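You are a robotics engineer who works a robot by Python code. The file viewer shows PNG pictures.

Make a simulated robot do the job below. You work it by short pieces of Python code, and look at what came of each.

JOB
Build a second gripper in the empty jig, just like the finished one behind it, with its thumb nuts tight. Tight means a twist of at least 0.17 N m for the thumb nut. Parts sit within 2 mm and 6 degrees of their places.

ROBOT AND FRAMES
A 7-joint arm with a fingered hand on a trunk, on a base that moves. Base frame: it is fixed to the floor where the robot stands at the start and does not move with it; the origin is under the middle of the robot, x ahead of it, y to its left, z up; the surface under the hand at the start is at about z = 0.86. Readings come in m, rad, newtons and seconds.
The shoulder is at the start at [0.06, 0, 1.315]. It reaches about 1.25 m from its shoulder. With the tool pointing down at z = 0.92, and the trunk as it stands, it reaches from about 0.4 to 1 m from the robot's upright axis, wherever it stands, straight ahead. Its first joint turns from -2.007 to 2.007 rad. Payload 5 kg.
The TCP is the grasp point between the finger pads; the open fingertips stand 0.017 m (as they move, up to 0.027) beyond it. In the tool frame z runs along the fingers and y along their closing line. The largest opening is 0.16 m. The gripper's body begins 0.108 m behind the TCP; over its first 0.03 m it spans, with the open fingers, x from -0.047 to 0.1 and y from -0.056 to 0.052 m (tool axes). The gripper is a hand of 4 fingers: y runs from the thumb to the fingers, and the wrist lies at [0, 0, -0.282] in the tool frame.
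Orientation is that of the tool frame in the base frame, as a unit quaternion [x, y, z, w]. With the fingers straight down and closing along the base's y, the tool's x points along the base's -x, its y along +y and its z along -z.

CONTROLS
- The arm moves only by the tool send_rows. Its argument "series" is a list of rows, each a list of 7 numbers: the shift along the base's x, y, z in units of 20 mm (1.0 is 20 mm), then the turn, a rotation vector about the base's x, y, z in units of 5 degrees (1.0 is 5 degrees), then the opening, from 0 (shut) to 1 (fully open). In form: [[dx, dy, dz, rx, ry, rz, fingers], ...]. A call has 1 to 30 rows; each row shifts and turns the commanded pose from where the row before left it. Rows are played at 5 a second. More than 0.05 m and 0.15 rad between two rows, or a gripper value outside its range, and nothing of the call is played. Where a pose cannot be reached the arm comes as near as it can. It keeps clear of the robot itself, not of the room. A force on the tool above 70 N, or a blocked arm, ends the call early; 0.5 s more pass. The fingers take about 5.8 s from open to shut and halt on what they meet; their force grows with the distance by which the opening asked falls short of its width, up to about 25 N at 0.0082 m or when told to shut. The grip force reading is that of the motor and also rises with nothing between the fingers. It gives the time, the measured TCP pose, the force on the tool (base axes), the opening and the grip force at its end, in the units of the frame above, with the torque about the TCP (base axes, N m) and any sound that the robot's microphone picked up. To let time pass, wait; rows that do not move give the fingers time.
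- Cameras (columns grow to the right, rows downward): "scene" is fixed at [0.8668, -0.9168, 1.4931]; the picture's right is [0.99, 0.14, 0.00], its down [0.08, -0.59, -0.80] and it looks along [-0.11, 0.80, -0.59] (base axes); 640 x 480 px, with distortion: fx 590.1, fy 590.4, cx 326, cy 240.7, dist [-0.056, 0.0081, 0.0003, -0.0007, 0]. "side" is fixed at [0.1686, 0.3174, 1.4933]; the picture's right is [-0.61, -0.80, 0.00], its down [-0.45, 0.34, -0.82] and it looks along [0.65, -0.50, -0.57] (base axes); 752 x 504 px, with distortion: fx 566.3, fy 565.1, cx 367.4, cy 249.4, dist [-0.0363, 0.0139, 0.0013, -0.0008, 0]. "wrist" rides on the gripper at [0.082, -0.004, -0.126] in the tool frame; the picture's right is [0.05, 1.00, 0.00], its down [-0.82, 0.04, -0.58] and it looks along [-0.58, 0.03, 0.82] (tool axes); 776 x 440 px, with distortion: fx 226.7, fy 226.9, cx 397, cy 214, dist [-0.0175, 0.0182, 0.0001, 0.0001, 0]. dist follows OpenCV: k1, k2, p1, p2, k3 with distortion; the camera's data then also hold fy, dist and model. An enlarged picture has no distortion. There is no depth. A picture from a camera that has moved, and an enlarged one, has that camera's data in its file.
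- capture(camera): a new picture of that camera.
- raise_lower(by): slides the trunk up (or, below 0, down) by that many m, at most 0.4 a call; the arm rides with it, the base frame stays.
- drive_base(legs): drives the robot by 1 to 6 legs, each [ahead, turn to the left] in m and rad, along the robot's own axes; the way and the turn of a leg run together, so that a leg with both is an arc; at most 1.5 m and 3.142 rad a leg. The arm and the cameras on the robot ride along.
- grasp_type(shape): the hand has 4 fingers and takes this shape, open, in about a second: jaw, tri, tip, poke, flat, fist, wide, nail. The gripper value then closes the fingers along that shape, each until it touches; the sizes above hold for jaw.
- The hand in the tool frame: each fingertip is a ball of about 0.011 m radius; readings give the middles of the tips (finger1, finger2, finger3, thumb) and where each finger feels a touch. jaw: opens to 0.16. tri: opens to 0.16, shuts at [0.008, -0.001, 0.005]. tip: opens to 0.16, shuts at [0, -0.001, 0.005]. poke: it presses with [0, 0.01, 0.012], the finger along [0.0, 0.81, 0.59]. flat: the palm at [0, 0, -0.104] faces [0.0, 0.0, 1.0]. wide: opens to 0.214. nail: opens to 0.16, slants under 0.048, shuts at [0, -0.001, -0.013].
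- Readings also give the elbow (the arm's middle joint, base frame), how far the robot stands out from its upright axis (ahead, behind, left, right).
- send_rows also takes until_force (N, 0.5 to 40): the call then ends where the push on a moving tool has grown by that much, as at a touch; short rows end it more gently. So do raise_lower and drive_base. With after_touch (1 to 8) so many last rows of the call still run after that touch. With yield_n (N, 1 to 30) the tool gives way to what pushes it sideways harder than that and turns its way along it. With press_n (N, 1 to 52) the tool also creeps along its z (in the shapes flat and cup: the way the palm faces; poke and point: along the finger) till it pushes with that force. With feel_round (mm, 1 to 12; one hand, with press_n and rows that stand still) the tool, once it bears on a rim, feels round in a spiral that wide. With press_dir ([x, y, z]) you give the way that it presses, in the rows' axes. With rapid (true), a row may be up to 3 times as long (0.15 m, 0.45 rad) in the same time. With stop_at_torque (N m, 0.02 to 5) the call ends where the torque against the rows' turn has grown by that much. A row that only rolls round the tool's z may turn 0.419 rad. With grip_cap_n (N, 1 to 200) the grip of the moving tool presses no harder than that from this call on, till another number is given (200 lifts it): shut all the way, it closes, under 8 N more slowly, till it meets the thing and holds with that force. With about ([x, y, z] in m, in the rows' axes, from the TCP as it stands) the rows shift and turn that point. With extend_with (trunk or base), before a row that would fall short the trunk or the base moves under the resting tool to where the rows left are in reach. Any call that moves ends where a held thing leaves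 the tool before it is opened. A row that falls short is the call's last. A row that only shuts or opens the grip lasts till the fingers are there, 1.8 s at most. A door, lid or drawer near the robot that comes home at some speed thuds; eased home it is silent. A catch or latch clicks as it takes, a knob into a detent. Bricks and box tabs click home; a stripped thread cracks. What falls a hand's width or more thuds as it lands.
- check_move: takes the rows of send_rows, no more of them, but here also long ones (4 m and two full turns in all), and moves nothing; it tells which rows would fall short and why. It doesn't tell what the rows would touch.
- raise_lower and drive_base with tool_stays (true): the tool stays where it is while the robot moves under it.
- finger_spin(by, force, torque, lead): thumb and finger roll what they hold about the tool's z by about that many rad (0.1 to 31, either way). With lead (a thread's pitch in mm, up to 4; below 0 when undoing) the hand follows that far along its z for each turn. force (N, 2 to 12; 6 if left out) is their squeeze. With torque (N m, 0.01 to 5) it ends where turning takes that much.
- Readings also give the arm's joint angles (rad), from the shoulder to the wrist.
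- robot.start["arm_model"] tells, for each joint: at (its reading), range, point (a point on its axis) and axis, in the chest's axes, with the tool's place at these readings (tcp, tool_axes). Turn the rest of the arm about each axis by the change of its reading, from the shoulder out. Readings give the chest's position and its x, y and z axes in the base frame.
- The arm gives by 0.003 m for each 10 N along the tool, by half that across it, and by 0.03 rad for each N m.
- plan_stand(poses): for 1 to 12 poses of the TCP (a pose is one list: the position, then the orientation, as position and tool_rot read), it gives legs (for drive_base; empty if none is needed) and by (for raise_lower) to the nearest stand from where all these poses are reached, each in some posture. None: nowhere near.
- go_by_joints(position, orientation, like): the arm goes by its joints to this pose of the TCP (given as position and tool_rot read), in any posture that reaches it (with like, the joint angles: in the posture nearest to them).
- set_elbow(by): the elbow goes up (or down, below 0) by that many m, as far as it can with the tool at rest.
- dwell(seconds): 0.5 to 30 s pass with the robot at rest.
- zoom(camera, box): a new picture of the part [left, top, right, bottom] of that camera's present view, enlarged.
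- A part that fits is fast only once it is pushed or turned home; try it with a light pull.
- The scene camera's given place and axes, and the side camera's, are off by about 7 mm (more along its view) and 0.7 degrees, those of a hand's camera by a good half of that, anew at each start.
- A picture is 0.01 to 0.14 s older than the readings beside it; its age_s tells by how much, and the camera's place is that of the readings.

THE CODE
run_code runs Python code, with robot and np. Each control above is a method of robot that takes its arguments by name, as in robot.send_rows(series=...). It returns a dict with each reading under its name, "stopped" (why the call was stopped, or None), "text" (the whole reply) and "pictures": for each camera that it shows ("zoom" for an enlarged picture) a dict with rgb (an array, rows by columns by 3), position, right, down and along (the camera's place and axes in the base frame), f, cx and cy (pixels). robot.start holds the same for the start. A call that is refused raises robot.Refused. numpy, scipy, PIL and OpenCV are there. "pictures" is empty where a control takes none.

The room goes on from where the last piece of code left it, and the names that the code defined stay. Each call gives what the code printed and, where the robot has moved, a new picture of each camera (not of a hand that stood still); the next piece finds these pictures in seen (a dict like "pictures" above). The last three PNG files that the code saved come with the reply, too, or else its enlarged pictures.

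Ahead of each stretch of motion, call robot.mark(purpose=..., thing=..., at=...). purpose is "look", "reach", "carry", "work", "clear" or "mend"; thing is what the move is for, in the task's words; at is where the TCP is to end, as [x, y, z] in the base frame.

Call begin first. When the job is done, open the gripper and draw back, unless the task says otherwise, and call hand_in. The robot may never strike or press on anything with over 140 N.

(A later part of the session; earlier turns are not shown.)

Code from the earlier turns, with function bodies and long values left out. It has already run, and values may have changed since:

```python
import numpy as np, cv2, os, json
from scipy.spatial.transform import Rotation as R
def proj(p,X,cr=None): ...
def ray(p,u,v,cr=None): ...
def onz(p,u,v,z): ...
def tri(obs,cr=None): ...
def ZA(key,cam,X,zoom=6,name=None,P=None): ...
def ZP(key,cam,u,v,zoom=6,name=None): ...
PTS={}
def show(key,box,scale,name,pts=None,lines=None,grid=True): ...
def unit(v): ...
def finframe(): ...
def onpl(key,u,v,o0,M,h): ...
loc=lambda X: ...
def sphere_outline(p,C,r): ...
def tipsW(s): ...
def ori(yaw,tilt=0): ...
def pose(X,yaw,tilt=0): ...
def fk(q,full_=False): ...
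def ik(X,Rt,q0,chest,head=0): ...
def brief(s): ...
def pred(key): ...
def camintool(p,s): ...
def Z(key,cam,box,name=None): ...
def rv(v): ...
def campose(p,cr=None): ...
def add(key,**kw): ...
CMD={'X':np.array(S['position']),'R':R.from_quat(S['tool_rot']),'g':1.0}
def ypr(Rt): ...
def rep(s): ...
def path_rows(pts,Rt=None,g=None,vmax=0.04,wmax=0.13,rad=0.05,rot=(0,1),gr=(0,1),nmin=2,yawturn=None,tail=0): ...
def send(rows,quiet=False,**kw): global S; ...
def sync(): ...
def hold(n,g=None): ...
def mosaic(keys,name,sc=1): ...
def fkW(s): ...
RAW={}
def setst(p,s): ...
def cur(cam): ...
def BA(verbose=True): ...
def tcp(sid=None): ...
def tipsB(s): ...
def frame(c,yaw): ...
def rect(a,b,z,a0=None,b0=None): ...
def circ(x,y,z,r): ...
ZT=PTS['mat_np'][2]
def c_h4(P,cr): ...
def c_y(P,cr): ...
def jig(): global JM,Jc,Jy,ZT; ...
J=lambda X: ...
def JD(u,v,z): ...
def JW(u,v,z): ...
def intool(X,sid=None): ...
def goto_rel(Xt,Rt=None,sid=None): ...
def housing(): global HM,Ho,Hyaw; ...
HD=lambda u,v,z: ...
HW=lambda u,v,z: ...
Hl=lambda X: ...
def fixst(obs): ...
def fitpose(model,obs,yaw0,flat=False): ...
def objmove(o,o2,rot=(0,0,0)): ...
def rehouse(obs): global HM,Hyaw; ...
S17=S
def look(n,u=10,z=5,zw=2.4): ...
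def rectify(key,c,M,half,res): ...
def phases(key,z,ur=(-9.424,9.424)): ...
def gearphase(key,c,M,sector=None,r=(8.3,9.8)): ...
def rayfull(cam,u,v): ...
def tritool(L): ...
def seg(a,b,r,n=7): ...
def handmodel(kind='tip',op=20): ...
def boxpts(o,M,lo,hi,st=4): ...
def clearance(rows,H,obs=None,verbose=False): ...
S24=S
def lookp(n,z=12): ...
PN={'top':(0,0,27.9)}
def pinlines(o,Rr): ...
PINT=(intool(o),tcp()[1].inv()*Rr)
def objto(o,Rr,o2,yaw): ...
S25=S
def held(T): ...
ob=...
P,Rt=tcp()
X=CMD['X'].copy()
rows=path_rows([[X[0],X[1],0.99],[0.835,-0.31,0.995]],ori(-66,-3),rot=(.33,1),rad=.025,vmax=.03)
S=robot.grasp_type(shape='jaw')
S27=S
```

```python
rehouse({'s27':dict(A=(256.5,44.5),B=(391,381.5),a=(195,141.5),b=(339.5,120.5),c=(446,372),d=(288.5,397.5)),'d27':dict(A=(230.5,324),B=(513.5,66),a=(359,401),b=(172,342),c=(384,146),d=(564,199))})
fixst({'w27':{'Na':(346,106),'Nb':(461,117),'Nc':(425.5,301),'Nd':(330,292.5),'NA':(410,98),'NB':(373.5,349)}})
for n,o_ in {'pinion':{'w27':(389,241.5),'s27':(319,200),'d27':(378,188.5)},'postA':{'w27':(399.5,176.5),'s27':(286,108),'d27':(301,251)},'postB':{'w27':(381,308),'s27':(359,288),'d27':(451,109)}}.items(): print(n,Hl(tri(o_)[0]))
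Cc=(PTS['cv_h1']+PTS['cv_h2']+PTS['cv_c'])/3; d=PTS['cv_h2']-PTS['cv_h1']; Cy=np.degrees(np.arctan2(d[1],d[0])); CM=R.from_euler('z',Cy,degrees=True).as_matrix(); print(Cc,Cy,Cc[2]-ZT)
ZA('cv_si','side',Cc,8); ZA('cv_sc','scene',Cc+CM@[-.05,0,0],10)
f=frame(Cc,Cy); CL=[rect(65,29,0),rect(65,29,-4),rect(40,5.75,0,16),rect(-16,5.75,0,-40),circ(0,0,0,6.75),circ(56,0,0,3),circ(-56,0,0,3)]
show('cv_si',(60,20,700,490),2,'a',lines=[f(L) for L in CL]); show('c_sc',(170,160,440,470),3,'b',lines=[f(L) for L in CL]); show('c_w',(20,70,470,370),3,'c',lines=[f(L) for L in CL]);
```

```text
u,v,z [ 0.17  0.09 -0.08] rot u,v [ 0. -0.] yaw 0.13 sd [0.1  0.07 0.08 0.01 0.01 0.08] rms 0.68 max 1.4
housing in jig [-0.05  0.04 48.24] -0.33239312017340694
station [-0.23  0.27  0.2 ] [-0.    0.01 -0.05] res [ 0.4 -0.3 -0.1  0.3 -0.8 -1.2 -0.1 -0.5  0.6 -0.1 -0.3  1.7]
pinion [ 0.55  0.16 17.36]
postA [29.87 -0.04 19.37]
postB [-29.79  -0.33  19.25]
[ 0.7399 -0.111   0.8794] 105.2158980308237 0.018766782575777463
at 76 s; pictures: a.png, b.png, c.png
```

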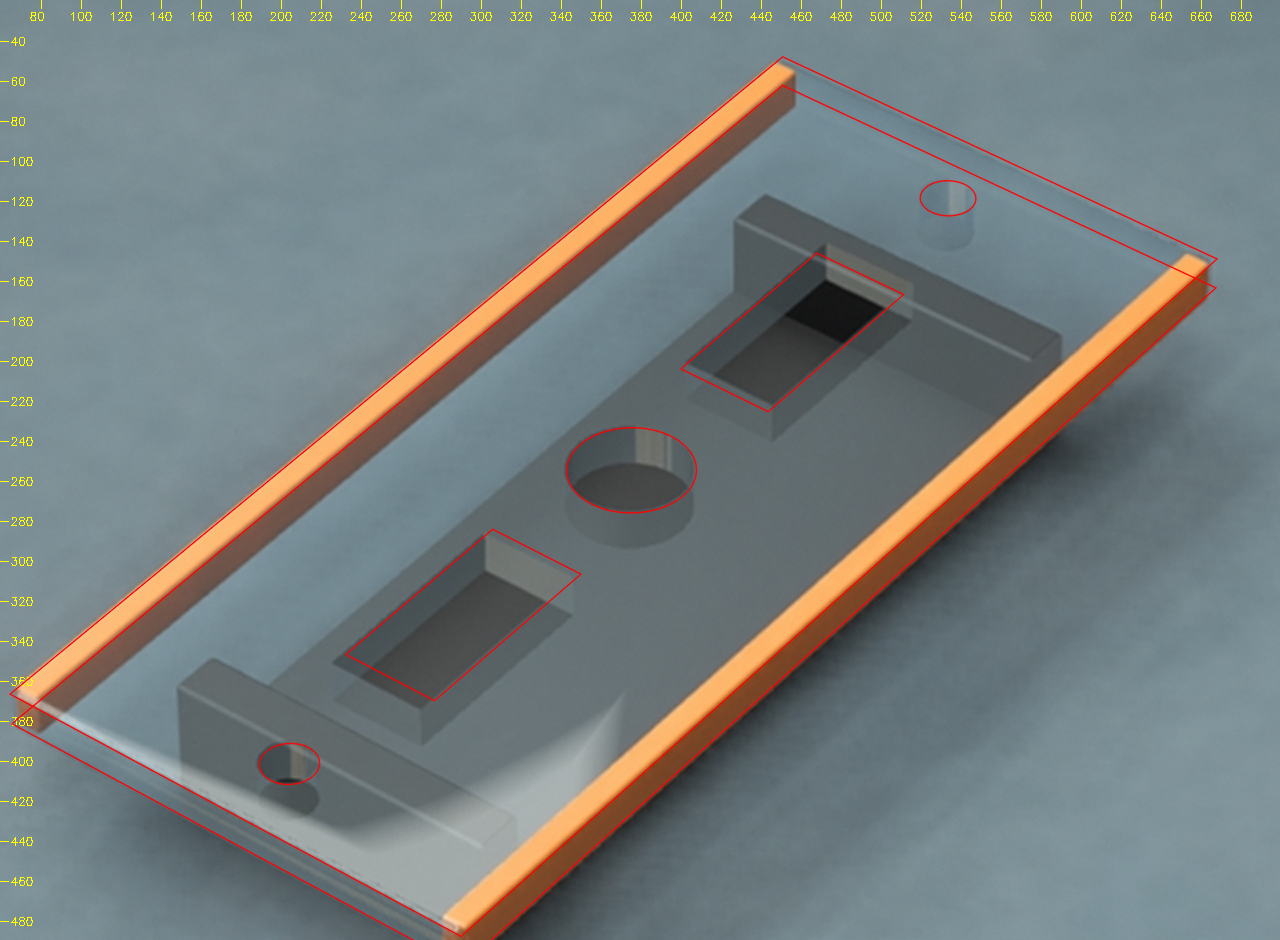

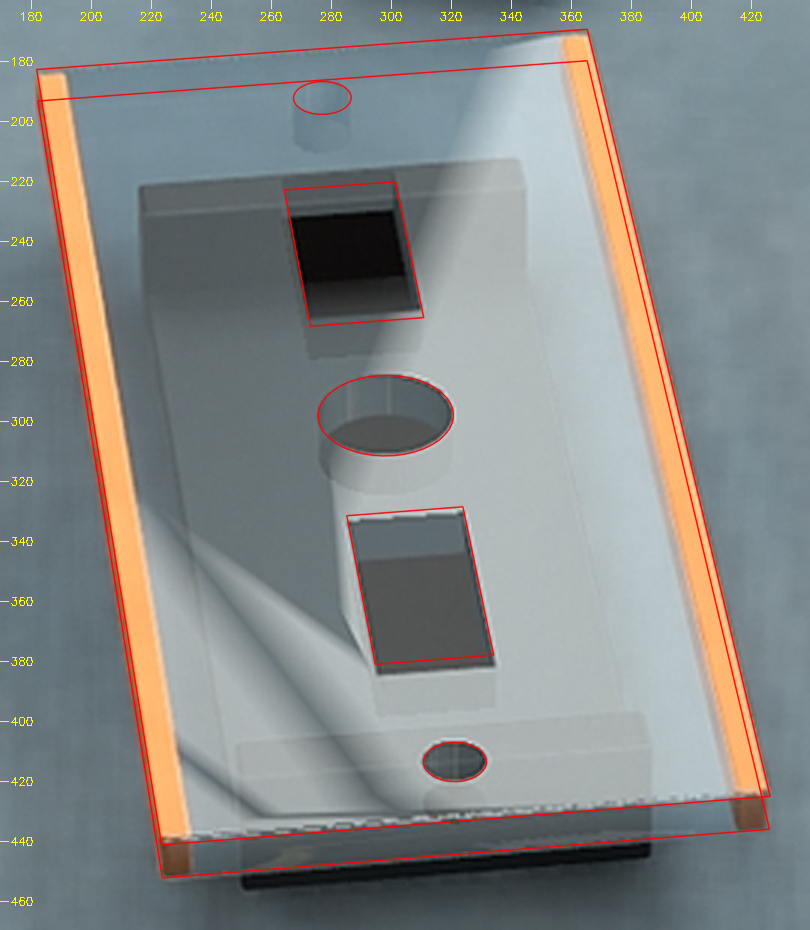

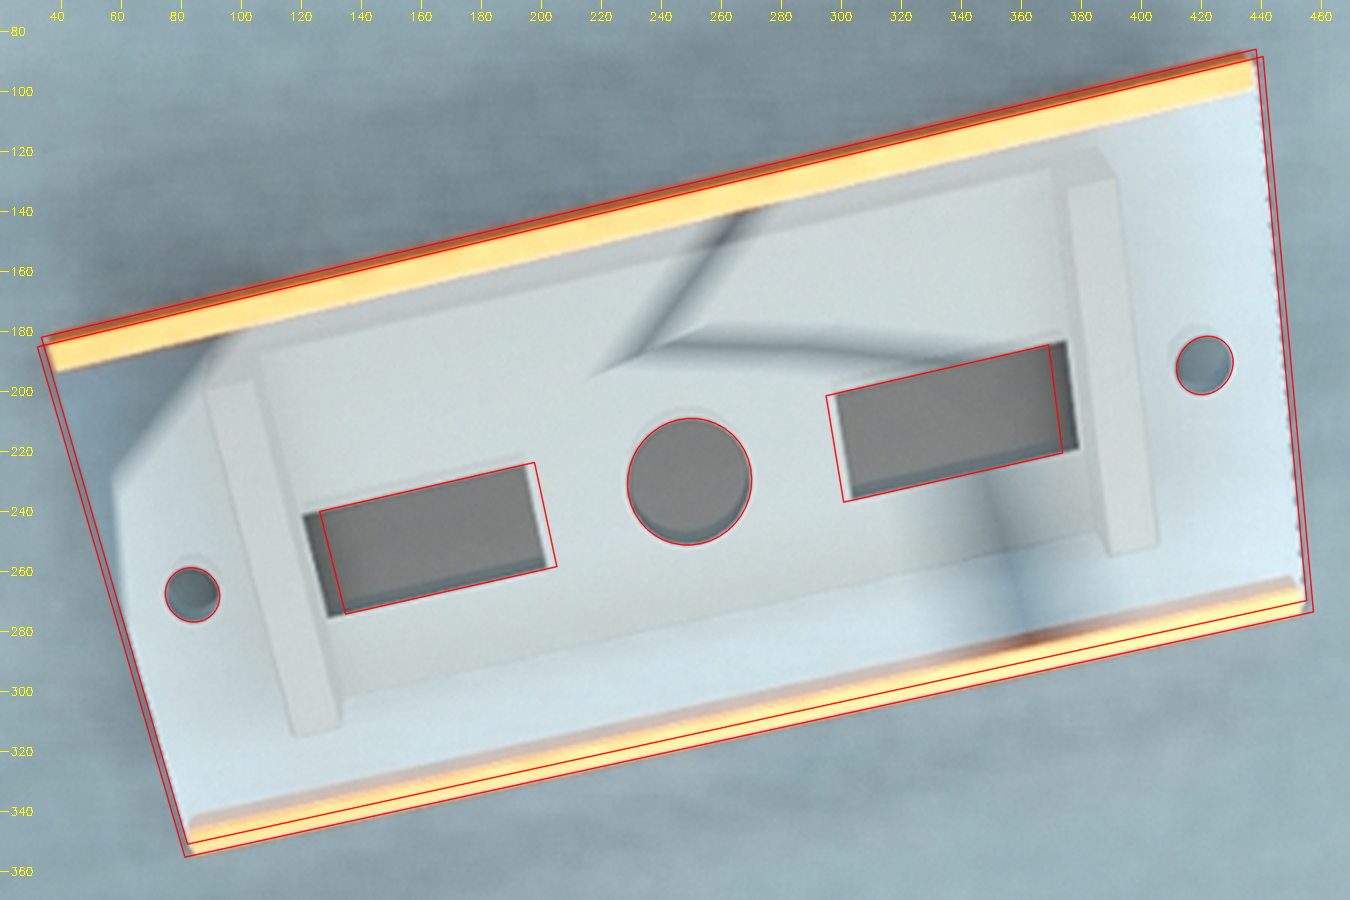

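```python
Rg=ori(Cy-180)*R.from_euler('x',-1.4,degrees=True); G=np.array([Cc[0],Cc[1],ZT+.0213])-Rg.apply([0,.0009,0])
off=tcp()[0]-CMD['X']; T_=G-off+[0,0,.025]
rows=path_rows([[T_[0]+.008,T_[1]-.016,.99],T_],Rg,g=0.074/.16,rad=.05,tail=1)
print(len(rows)); clearance(rows,handmodel('jaw',150),['f2'])
send(rows); S28=S
ZA('w28','wrist',Cc+CM@[.012,0,0],2.1,'a'); pred('w28')
```

```text
16
f2 [61 56 52 52 53 53 53 54 59 67 73 76 76 78 79 80]
table [115 114 114 114 113 113 112 111 110 103  88  69  48  34  26  26]
t 80.0 pos [0.7388, -0.1098, 0.9064] yaw,tilt,roll [-74.72  -0.08  -1.22] F [0.0, -0.2, 0.3] T [-0.03, -0.04, -0.03] open 0.0745 grip 0.1 stopped None
   cmd [ 0.737  -0.109   0.9074] [-74.78   0.    -1.4 ] q [0.213, 0.819, 0.002, 2.087, 0.033, 0.218, -0.508]
   tips [[0.0301, 0.0481, 0.0058], [-0.0001, 0.049, 0.0064], [-0.0297, 0.0489, 0.0062], [-0.0001, -0.0489, 0.0042]]
   | joints allow a turn about the tool's z of: [4.538, -3.665]
w28 {'cv_h1': (382.5, 366.8), 'cv_h2': (399.7, 79.9), 'cv_c': (389.6, 250.5)}
at 80 s; pictures: scene, wrist, side, a.png
```

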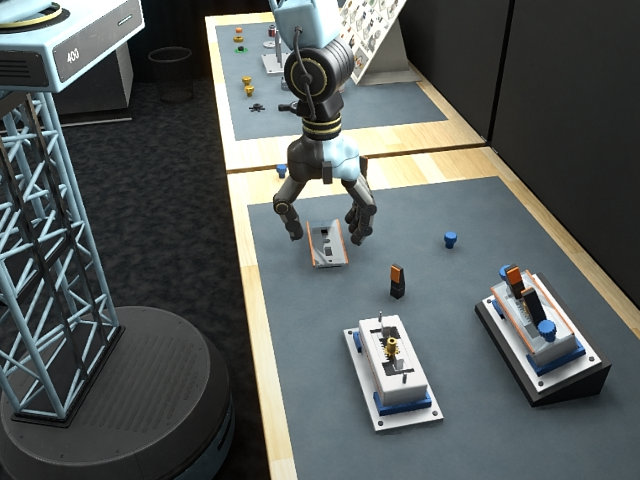

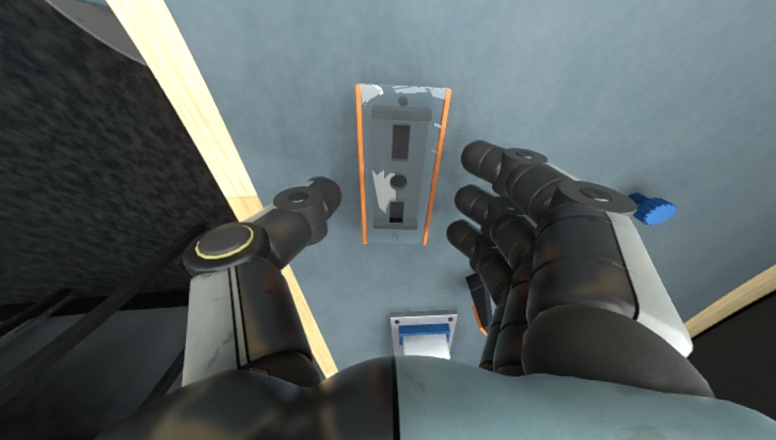

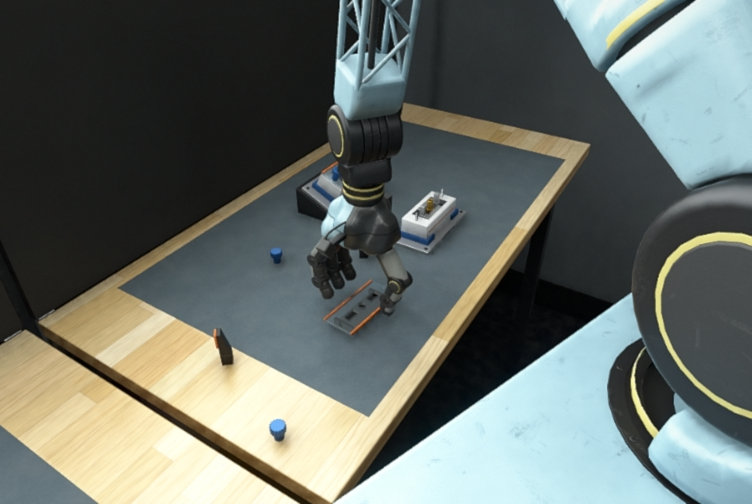

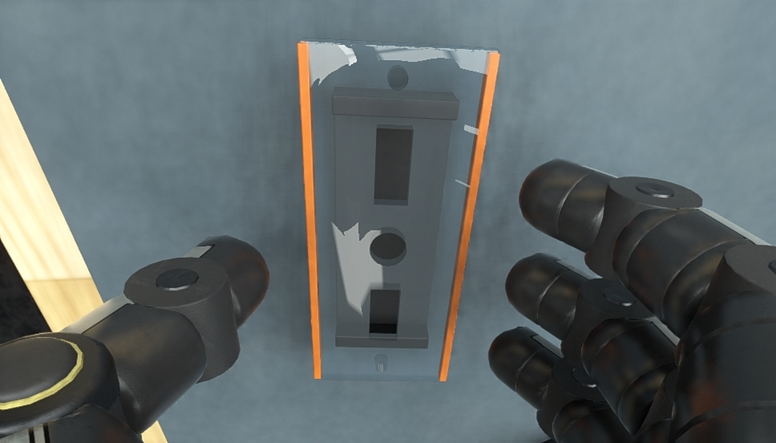

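```python
f=frame(Cc,Cy)
for n,L in {'cv_a':(64.3,27.5,0),'cv_b':(64.3,-27.5,0),'cv_cc':(-64.3,-27.5,0),'cv_d':(-64.3,27.5,0)}.items(): PTS[n]=f(L)
fixst({'w28':{'cv_h2':(398,78),'cv_c':(388,249),'cv_h1':(381,365.5),'cv_cc':(443.5,381.5),'cv_d':(317,379)}})
Xc,Rc=goto_rel(G,Rg); print(Xc-CMD['X'])
send(path_rows([Xc+[0,0,.012],Xc],g=0.066/.16,vmax=.008,rad=.004,tail=1),until_force=5); S29=S
ZA('w29','wrist',Cc+CM@[.012,0,0],1.9,'a'); pred('w29'); ZA('s29','scene',Cc,6,'b'); ZA('d29','side',Cc,6,'c')
```

```text
station [ 0.66 -0.35 -0.03] [ 0. -0.  0.] res [-0.  -0.1  0.1  0.2  0.3  0.4 -0.8 -0.2  0.6 -0.1]
[ 0.0003  0.0003 -0.0243]
t 81.9 pos [0.7382, -0.1111, 0.8823] yaw,tilt,roll [-74.72  -0.08  -1.22] F [-0.2, -0.4, -0.7] T [-0.03, 0.0, 0.0] open 0.0666 grip 0.1 stopped None
   cmd [ 0.7374 -0.1087  0.8831] [-74.78   0.    -1.4 ] q [0.215, 0.867, 0.003, 2.068, 0.031, 0.187, -0.508]
   tips [[0.0303, 0.0443, 0.0062], [-0.0002, 0.0433, 0.0062], [-0.03, 0.0433, 0.006], [0.0003, -0.0463, 0.0044]]
   | joints allow a turn about the tool's z of: [4.538, -3.665]
w29 {'cv_h1': (377.5, 361.6), 'cv_h2': (395.4, 77.3), 'cv_c': (384.6, 250.0), 'cv_a': (293.2, 38.1), 'cv_b': (499.5, 48.7), 'cv_cc': (438.9, 375.8), 'cv_d': (313.6, 373.9)}
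at 82 s; pictures: scene, wrist, side, a.png, b.png, c.png
```

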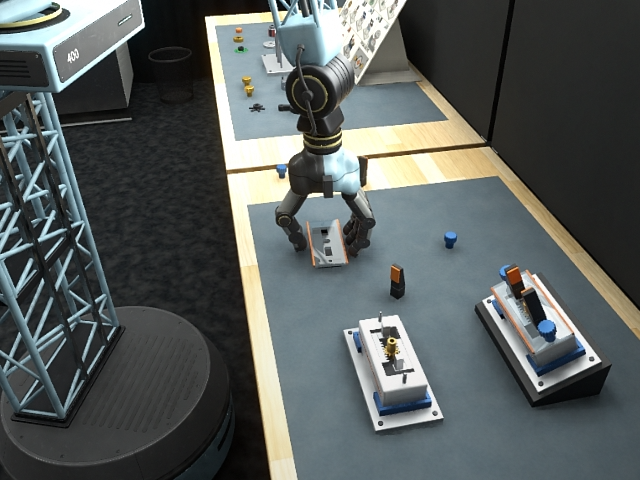

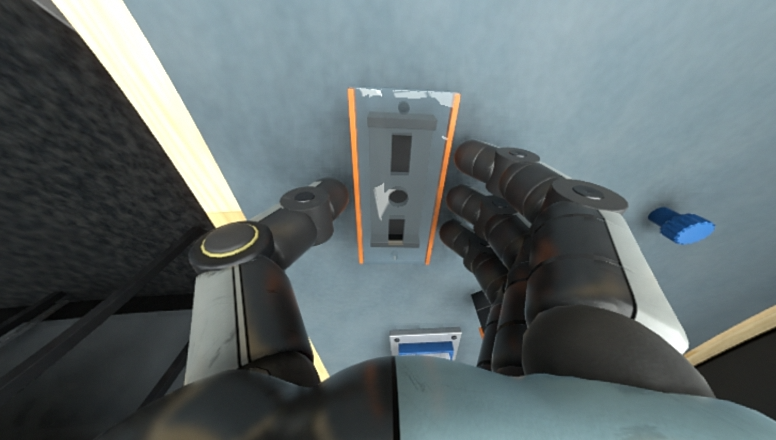

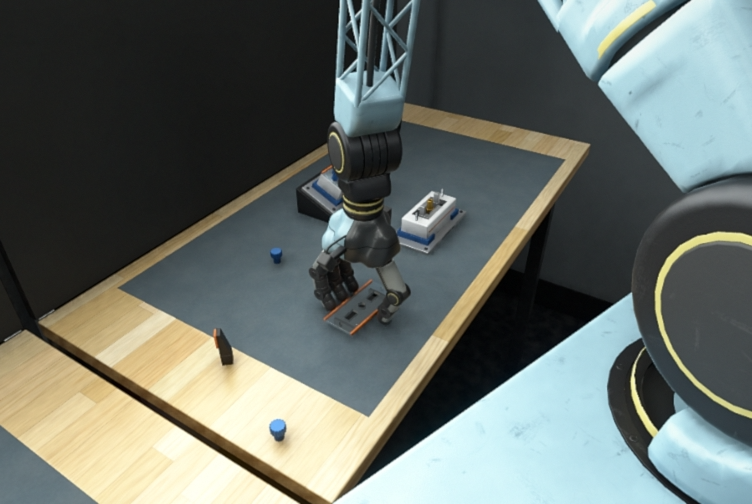

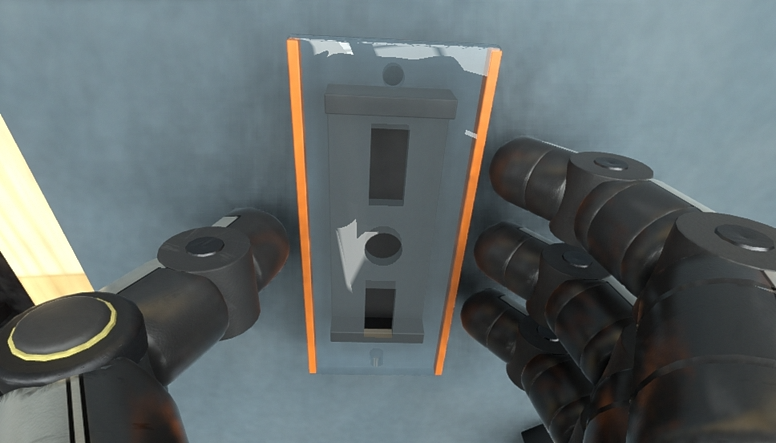

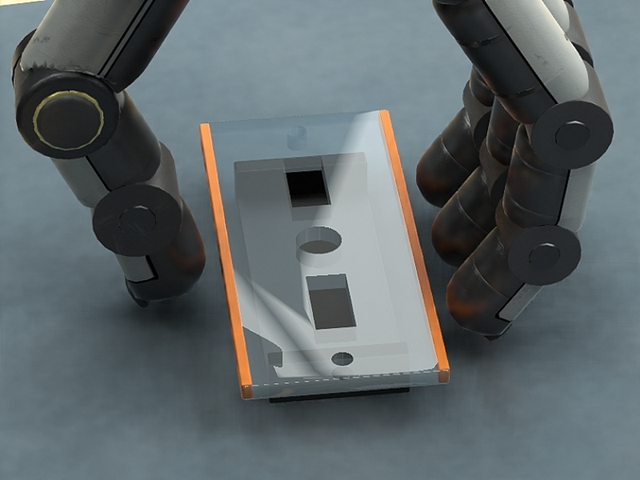

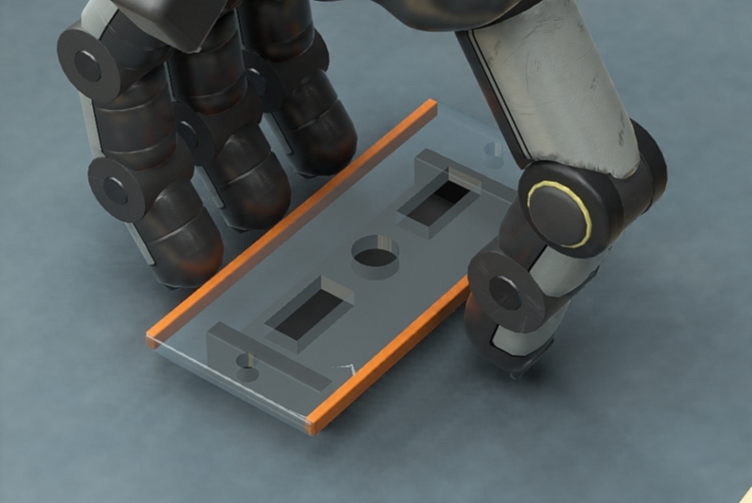

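```python
fixst({'w29':{'cv_h2':(393.5,75.5),'cv_c':(383,249),'cv_cc':(438.5,375.5),'cv_d':(313,374),'cv_a':(292,39),'cv_b':(497,48.5)}})
print((tipsB(S)[:,2]-ZT)*1000, intool(Cc))
send(hold(1,.045/.16)+hold(2,.045/.16),grip_cap_n=12); S30=S
ZA('w30','wrist',Cc+CM@[.012,0,0],1.9,'a'); ZA('d30','side',Cc,6,'c')
```

```text
station [0.4  0.12 0.33] [ 0.03  0.   -0.05] res [ 0.1  1.5  0.4  0.5 -0.5 -0.3 -0.2 -0.6 -0.4 -1.1  0.5 -0.1]
[16.2555 16.282  16.5276 16.2646] [0.0005 0.0004 0.0028]
t 83.2 pos [0.7383, -0.1111, 0.8821] yaw,tilt,roll [-74.72  -0.08  -1.22] F [-0.5, 0.0, -0.7] T [0.01, -0.01, 0.01] open 0.0538 grip 11.5 stopped None
   cmd [ 0.7374 -0.1087  0.8831] [-74.78   0.    -1.4 ] q [0.215, 0.867, 0.003, 2.068, 0.031, 0.187, -0.508]
   tips [[0.0292, 0.0368, 0.0058], [-0.0006, 0.0365, 0.0067], [-0.0296, 0.0365, 0.0064], [0.0, -0.0388, 0.0038]]
   | mean force: [0.05, -0.03, 0.05]
   | touch: [[0.0305, 0.029, 0.0062], [0.0006, 0.0285, 0.0064], [-0.0291, 0.0288, 0.0058], [-0.0004, -0.0288, 0.0043]]
   | joints allow a turn about the tool's z of: [4.538, -3.665]
at 83 s; pictures: scene, wrist, side, a.png, c.png
```

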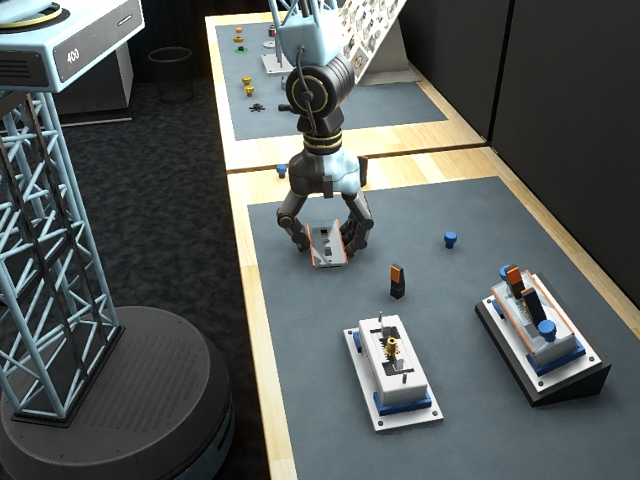

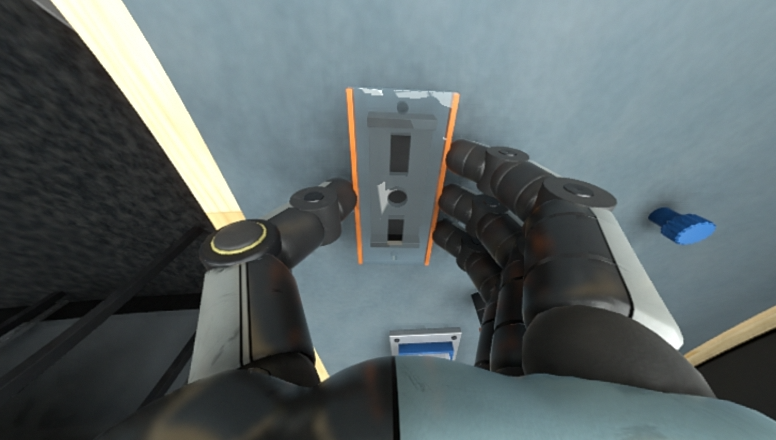

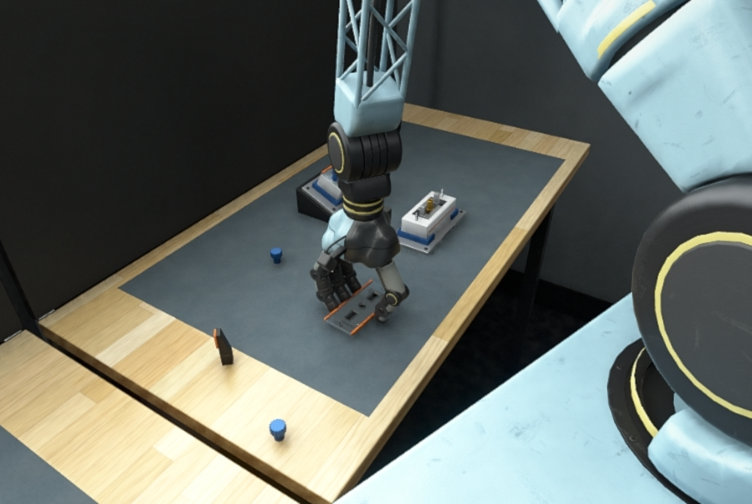

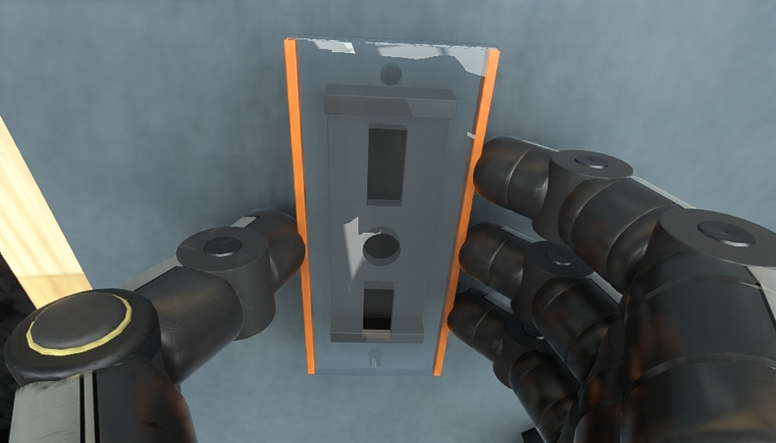

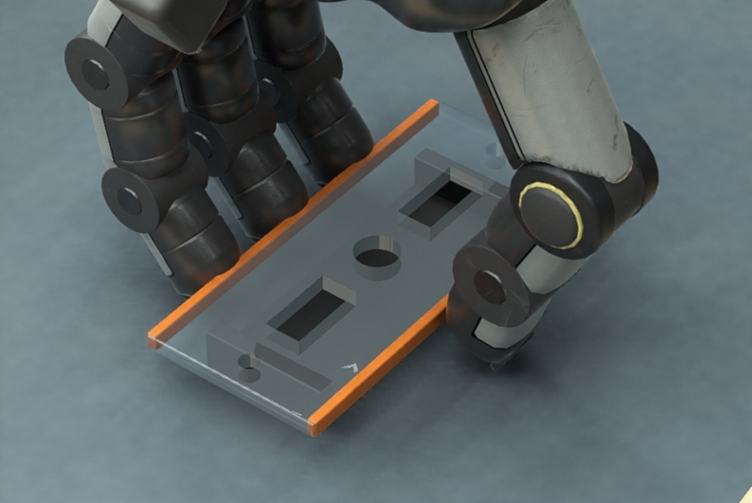

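```python
offs=[tcp(s['time'])[0]-RAW[s['time']]['cmd'][0] for s in (S17,S24,S25,S27)]; print(np.round(np.array(offs)*1000,1)); offJ=np.mean(offs[:2],0)
robot.mark(purpose='carry',thing='cover',at=HW(0,0,8).tolist())
X=CMD['X'].copy(); T_=HW(-.5,0,32.5)-offJ
rows=path_rows([[X[0],X[1],.972],[T_[0],T_[1],.972],T_],ori(Hyaw-180+.3)*R.from_euler('x',-1.4,degrees=True),rot=(.2,.85),rad=.04,vmax=.032,tail=2)
clearance(rows,handmodel('jaw',56),['f2','finished'])
send(rows); S31=S
def lookc(n,z):
    ZA('w%d'%n,'wrist',HW(14,0,z),1.9,'a'); ZA('s%d'%n,'scene',HW(-3,0,z),5,'b'); ZA('d%d'%n,'side',HW(0,0,z),11,'c')
lookc(31,24)
```

```text
[[ 2.1 -1.6  0.8]
 [ 2.6 -2.  -0.7]
 [ 2.4 -1.8 -2. ]
 [ 2.  -2.2 -0.5]]
f2 [ 85  88  93  90  69  48  39  37  35  36  43  60  83 100 102 102 102]
finished [206 210 219 213 191 169 149 127 108  94  87  84  81  78  78  78  78]
table [ 6 20 43 71 88 91 91 91 91 91 91 91 87 71 61 61 61]
t 86.7 pos [0.8672, -0.3796, 0.9412] yaw,tilt,roll [-70.21  -0.12  -1.62] F [0.3, -0.2, 0.2] T [0.04, -0.01, -0.01] open 0.0538 grip 12.6 stopped None
   cmd [ 0.865  -0.3773  0.9413] [-69.81   0.    -1.4 ] q [0.564, 0.986, 0.052, 1.482, -0.037, 0.656, -0.848]
   tips [[0.0292, 0.0368, 0.0058], [-0.0006, 0.0365, 0.0067], [-0.0296, 0.0365, 0.0064], [0.0, -0.0388, 0.0038]]
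   | mean force: [0.33, -0.15, -0.82]
   | touch: [[0.0301, 0.0294, 0.0057], [0.0004, 0.0291, 0.006], [-0.0299, 0.0288, 0.0063], [-0.0005, -0.0295, 0.0046]]
   | joints allow a turn about the tool's z of: [4.538, -2.793]
at 87 s; pictures: scene, wrist, side, a.png, b.png, c.png
```

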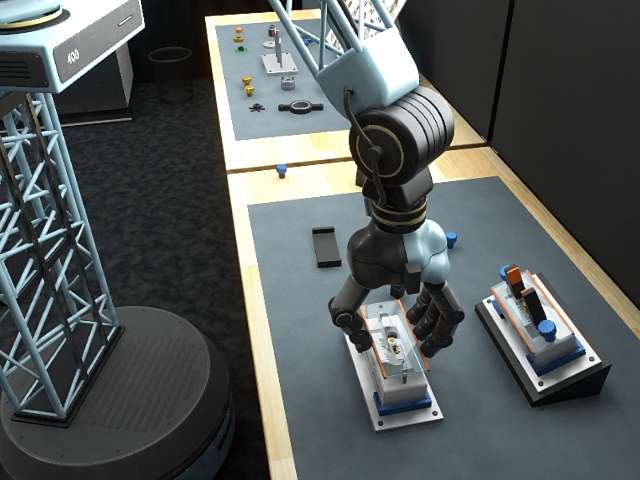

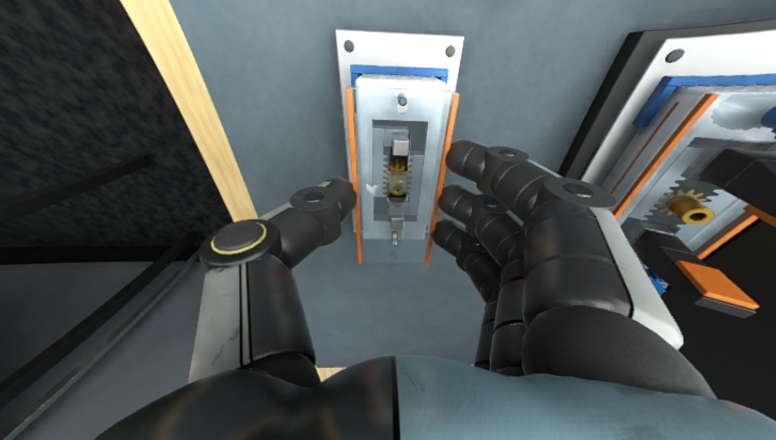

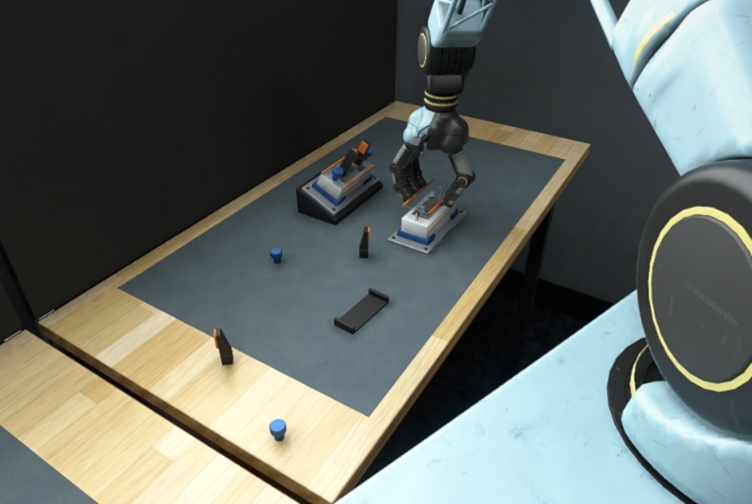

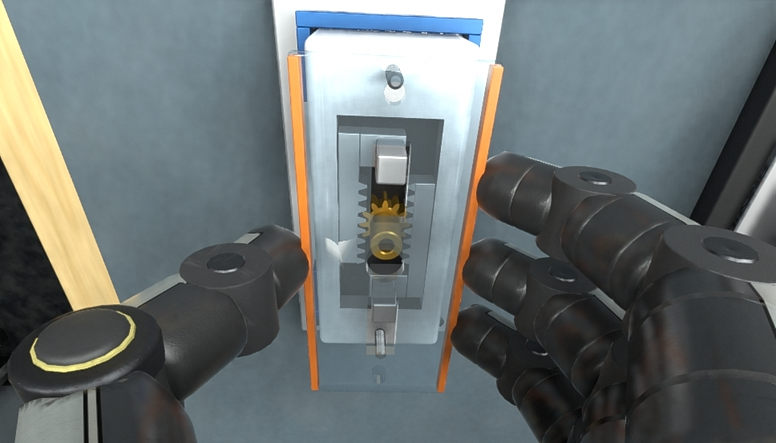

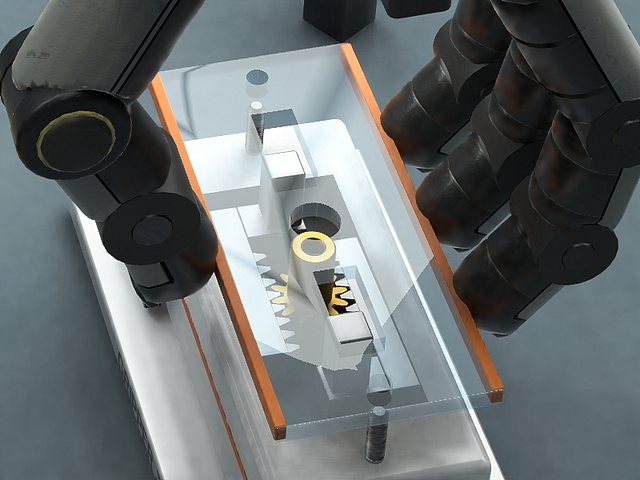

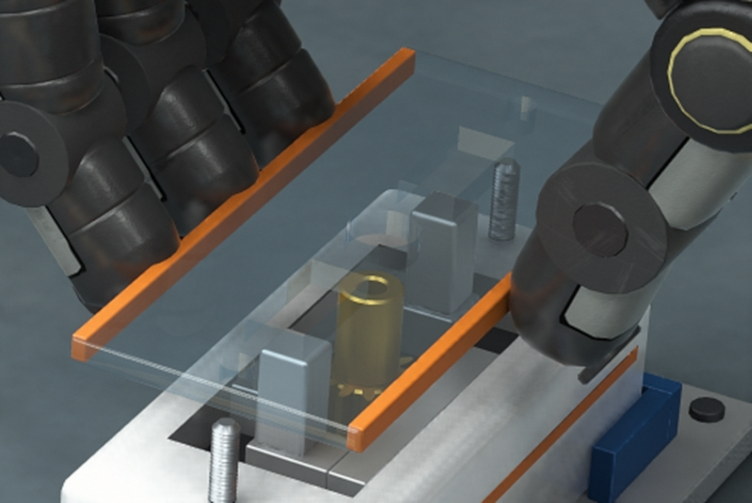

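```python
CV={'a':(64.3,27.5,5),'b':(64.3,-27.5,5),'c':(-64.3,-27.5,5),'d':(-64.3,27.5,5),'A':(56,0,5),'B':(-56,0,5),'C':(0,0,5)}
fixst({'w31':{'Na':(336.5,115),'Nb':(444,119.5),'Nc':(421,311),'Nd':(340,309),'NA':(395,81),'NB':(379.5,351.5)}})
o,Rr=fitpose(CV,{'s31':dict(b=(345,44),c=(496,390),d=(279.5,427),A=(257,77),C=(315.5,218),B=(379,392)),'d31':dict(a=(355,427),b=(78.5,336),c=(409,49)),'w31':dict(a=(293.5,55),b=(498,65),c=(441,392),d=(315,390.5),A=(394.5,92))},0)
CVT=(intool(o),tcp()[1].inv()*Rr)
def covlines(o,Rr): return [o+Rr.apply(np.array(L,float)/1000) for L in [rect(64.3,29,5),circ(0,0,5,6.75),circ(56,0,5,3),circ(-56,0,5,3)]]+[(frame(PTS[n],0)(circ(0,0,0,1.6)),(0,255,0)) for n in ('NA','NB')]
show('s31',(140,20,520,470),2.4,'a',lines=covlines(o,Rr)); show('w31',(270,30,520,410),2.6,'b',lines=covlines(o,Rr));
```

```text
station [0.22 0.22 0.01] [0.   0.01 0.02] res [-0.1  0.4 -0.4  0.   0.2 -2.3 -0.5 -1.6  0.2  0.1  0.7  3.1]
u,v,z [-1.31  0.93 23.99] rot u,v [-0.57 -0.15] yaw -0.18 sd [0.11 0.09 0.11 0.25 0.11 0.08] rms 2.04 max 9.3
at 87 s; pictures: a.png, b.png
```

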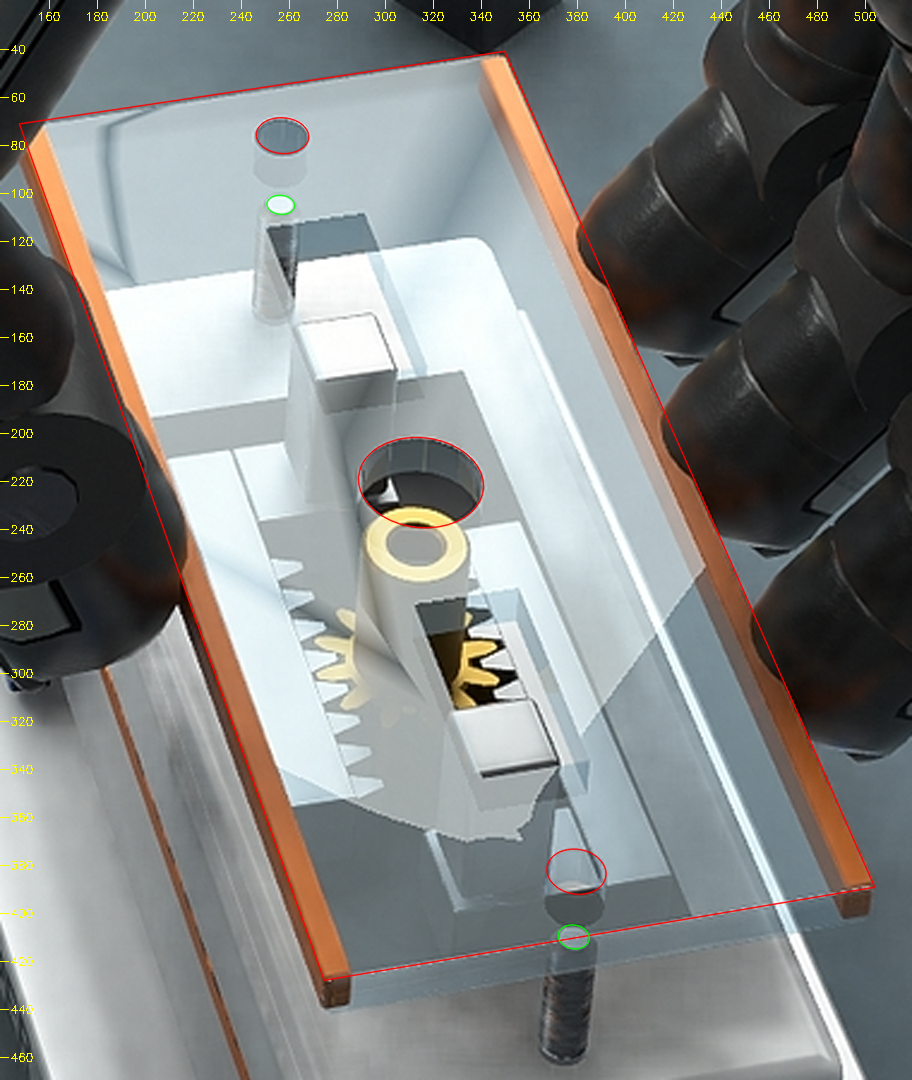

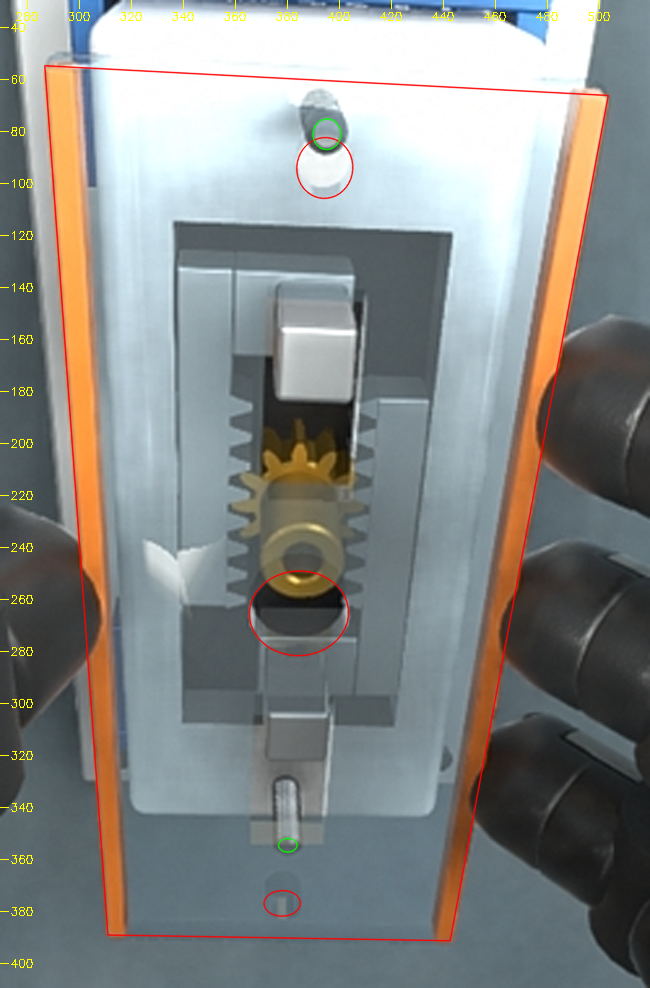

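```python
Xc,Rc=objmove(o,HW(.2,0,20.5),(0.3,0,.18))
send(path_rows([Xc+[0,0,.0015],Xc-[0,0,.006]],Rc,vmax=.0015,rad=.0007,rot=(0,.3)),until_force=3)
if not S['stopped']: send(path_rows([Xc-[0,0,.0205]],vmax=.003,tail=2),until_force=4)
S32=S; lookc(32,8)
```

```text
t 88.7 pos [0.8681, -0.3775, 0.9318] yaw,tilt,roll [-69.8   -0.04  -1.15] F [-0.5, 0.4, 0.7] T [-0.04, 0.03, 0.0] open 0.0538 grip 12.2 stopped None
   cmd [ 0.8654 -0.3756  0.9318] [-69.63   0.    -1.1 ] q [0.555, 1.002, 0.049, 1.473, -0.044, 0.654, -0.845]
   tips [[0.0292, 0.0368, 0.0058], [-0.0006, 0.0365, 0.0067], [-0.0296, 0.0365, 0.0064], [0.0, -0.0388, 0.0038]]
   | touch: [[0.03, 0.0291, 0.006], [0.0002, 0.0286, 0.006], [-0.0295, 0.029, 0.0057], [-0.0003, -0.0287, 0.0033]]
   | joints allow a turn about the tool's z of: [4.538, -2.793]
t 90.7 pos [0.8665, -0.3787, 0.9169] yaw,tilt,roll [-69.64   0.09  -1.33] F [-0.8, 0.2, 0.4] T [0.02, -0.03, 0.0] open 0.0538 grip 12.3 stopped None
   cmd [ 0.8654 -0.3756  0.9173] [-69.63   0.    -1.1 ] q [0.557, 1.025, 0.049, 1.464, -0.044, 0.641, -0.846]
   tips [[0.0292, 0.0368, 0.0058], [-0.0006, 0.0365, 0.0067], [-0.0296, 0.0365, 0.0064], [0.0, -0.0388, 0.0038]]
   | mean force: [-0.17, 0.41, 1.01]
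   | touch: [[0.0298, 0.029, 0.0066], [0.0, 0.0289, 0.0057], [-0.0301, 0.0291, 0.0062], [0.0005, -0.0295, 0.0045]]
   | joints allow a turn about the tool's z of: [4.538, -2.793]
at 91 s; pictures: scene, wrist, side, a.png, b.png, c.png
```

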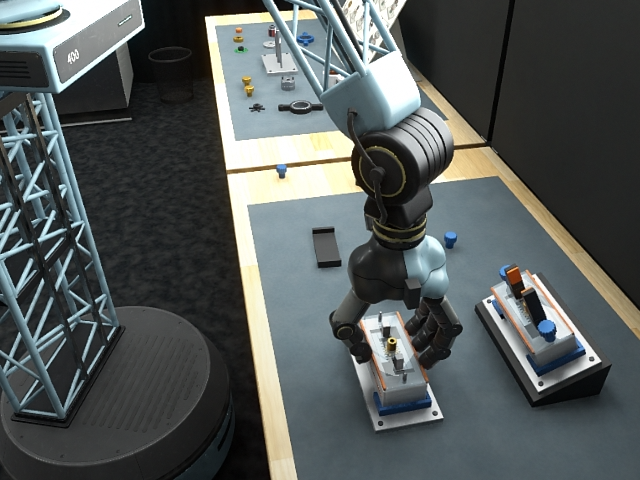

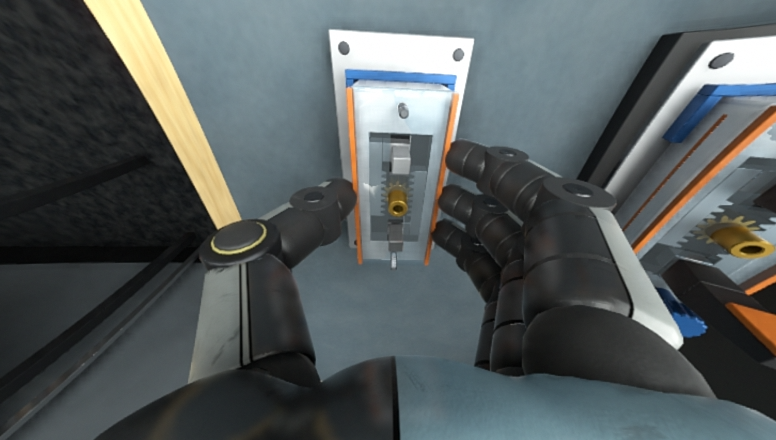

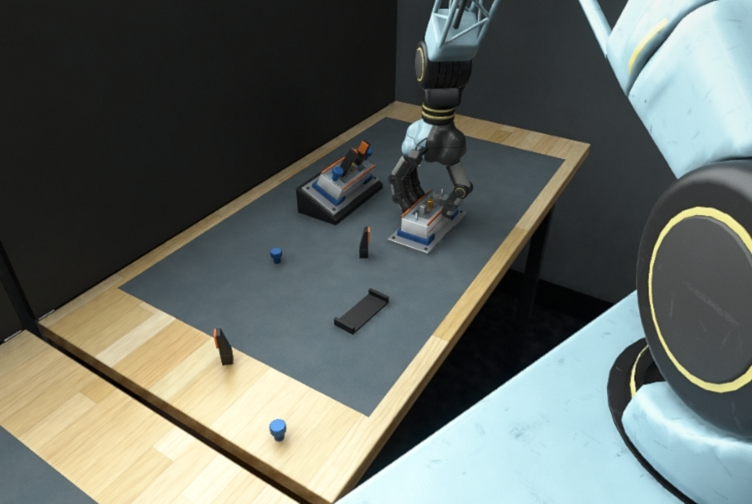

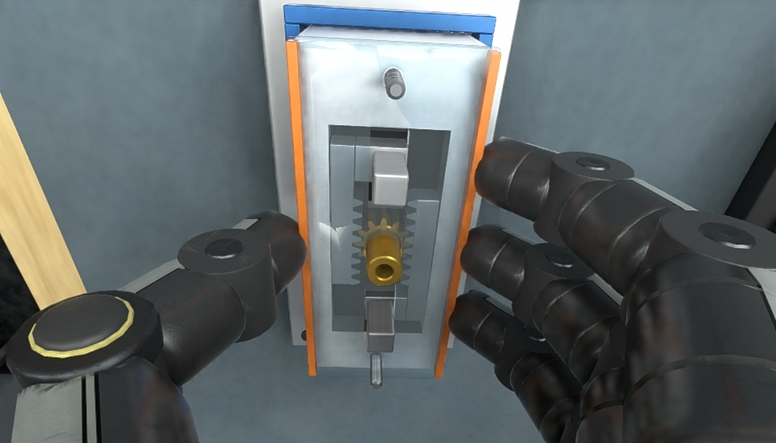

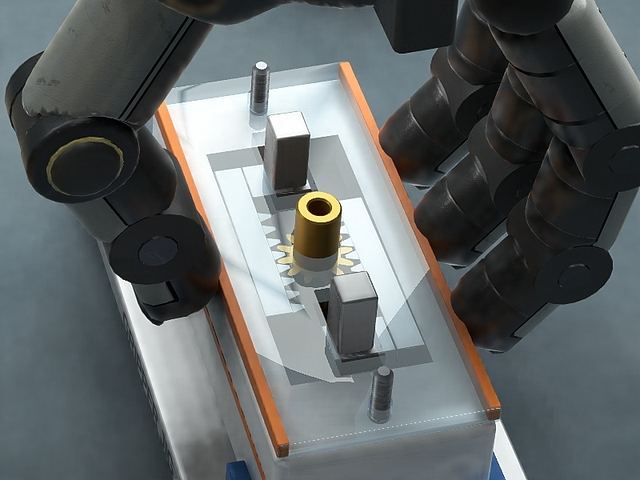

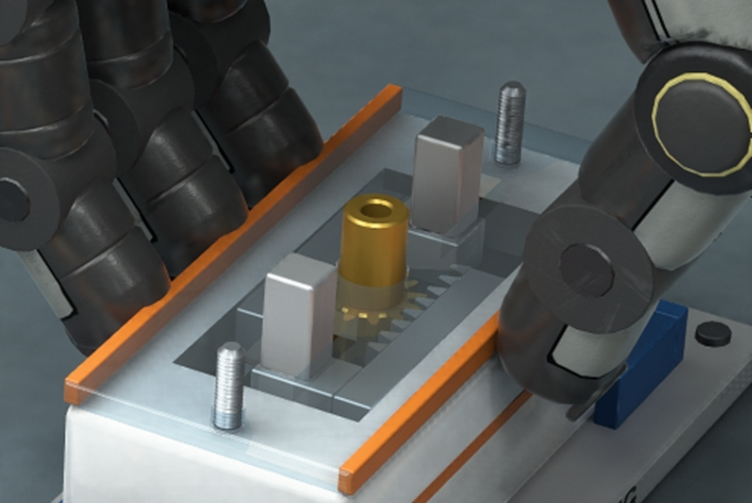

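```python
X=CMD['X'].copy()
robot.mark(purpose='clear',thing='cover',at=[0.85,-0.31,0.985])
send(hold(1,.068/.16),quiet=True)
send(path_rows([[X[0],X[1],0.98],[0.85,-0.31,0.985]],ori(-70),rot=(.4,1),rad=.025,vmax=.03),quiet=True)
robot.mark(purpose='reach',thing='thumb nut',at=[*PTS['n2'][:2],ZT+0.025])
S=robot.grasp_type(shape='tip'); CMD['g']=1.0; S33=S
ZA('w33','wrist',HW(0,0,5),3.2); ZA('s33','scene',HW(0,0,5),5); ZA('w33s','wrist',HW(56,0,11),14,'b')
off=tcp()[0]-CMD['X']; Rg=ori(-70); G=np.array([*PTS['n2'][:2],ZT+.0248])-Rg.apply([0,-.0003,0]); T_=G-off+[0,0,.025]
rows=path_rows([[T_[0]-.006,T_[1]-.015,.985],T_],Rg,g=0.036/.16,rad=.05,tail=1); clearance(rows,handmodel('tip',150),['f2','finished'])
send(rows); S34=S
ZA('w34','wrist',PTS['n2'],4,'a'); pred('w34'); ZA('d34','side',HW(0,0,5),10,'c')
```

```text
f2 [74 73 73 75 81 80 69 60 53 50 50 52 54 59 66 73 77 79 80 83 84 85]
finished [  7   3   4  13  19  20  25  34  45  57  70  83  88  95 102 108 113 115 116 118 119 120]
table [105 105 105 105 105 105 105 105 105 105 105 105 105 104 100  92  79  64  48  37  32  32]
t 99.8 pos [0.9524, -0.072, 0.9107] yaw,tilt,roll [-70.21  -0.03  -0.16] F [0.8, 0.1, 0.0] T [-0.01, 0.0, 0.01] open 0.0365 grip 0.2 stopped None
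   cmd [ 0.9514 -0.0693  0.9119] [-70.   0.  -0.] q [0.112, 1.021, 0.019, 1.491, -0.024, 0.628, -0.424]
   tips [[0.03, 0.1223, -0.013], [-0.0002, 0.0263, 0.0048], [-0.0303, 0.1205, -0.0111], [-0.0003, -0.0292, 0.0039]]
   | joints allow a turn about the tool's z of: [4.189, -3.316]
w34 {'n2': (388.7, 221.2)}
at 100 s; pictures: scene, wrist, side, b.png, a.png, c.png
```

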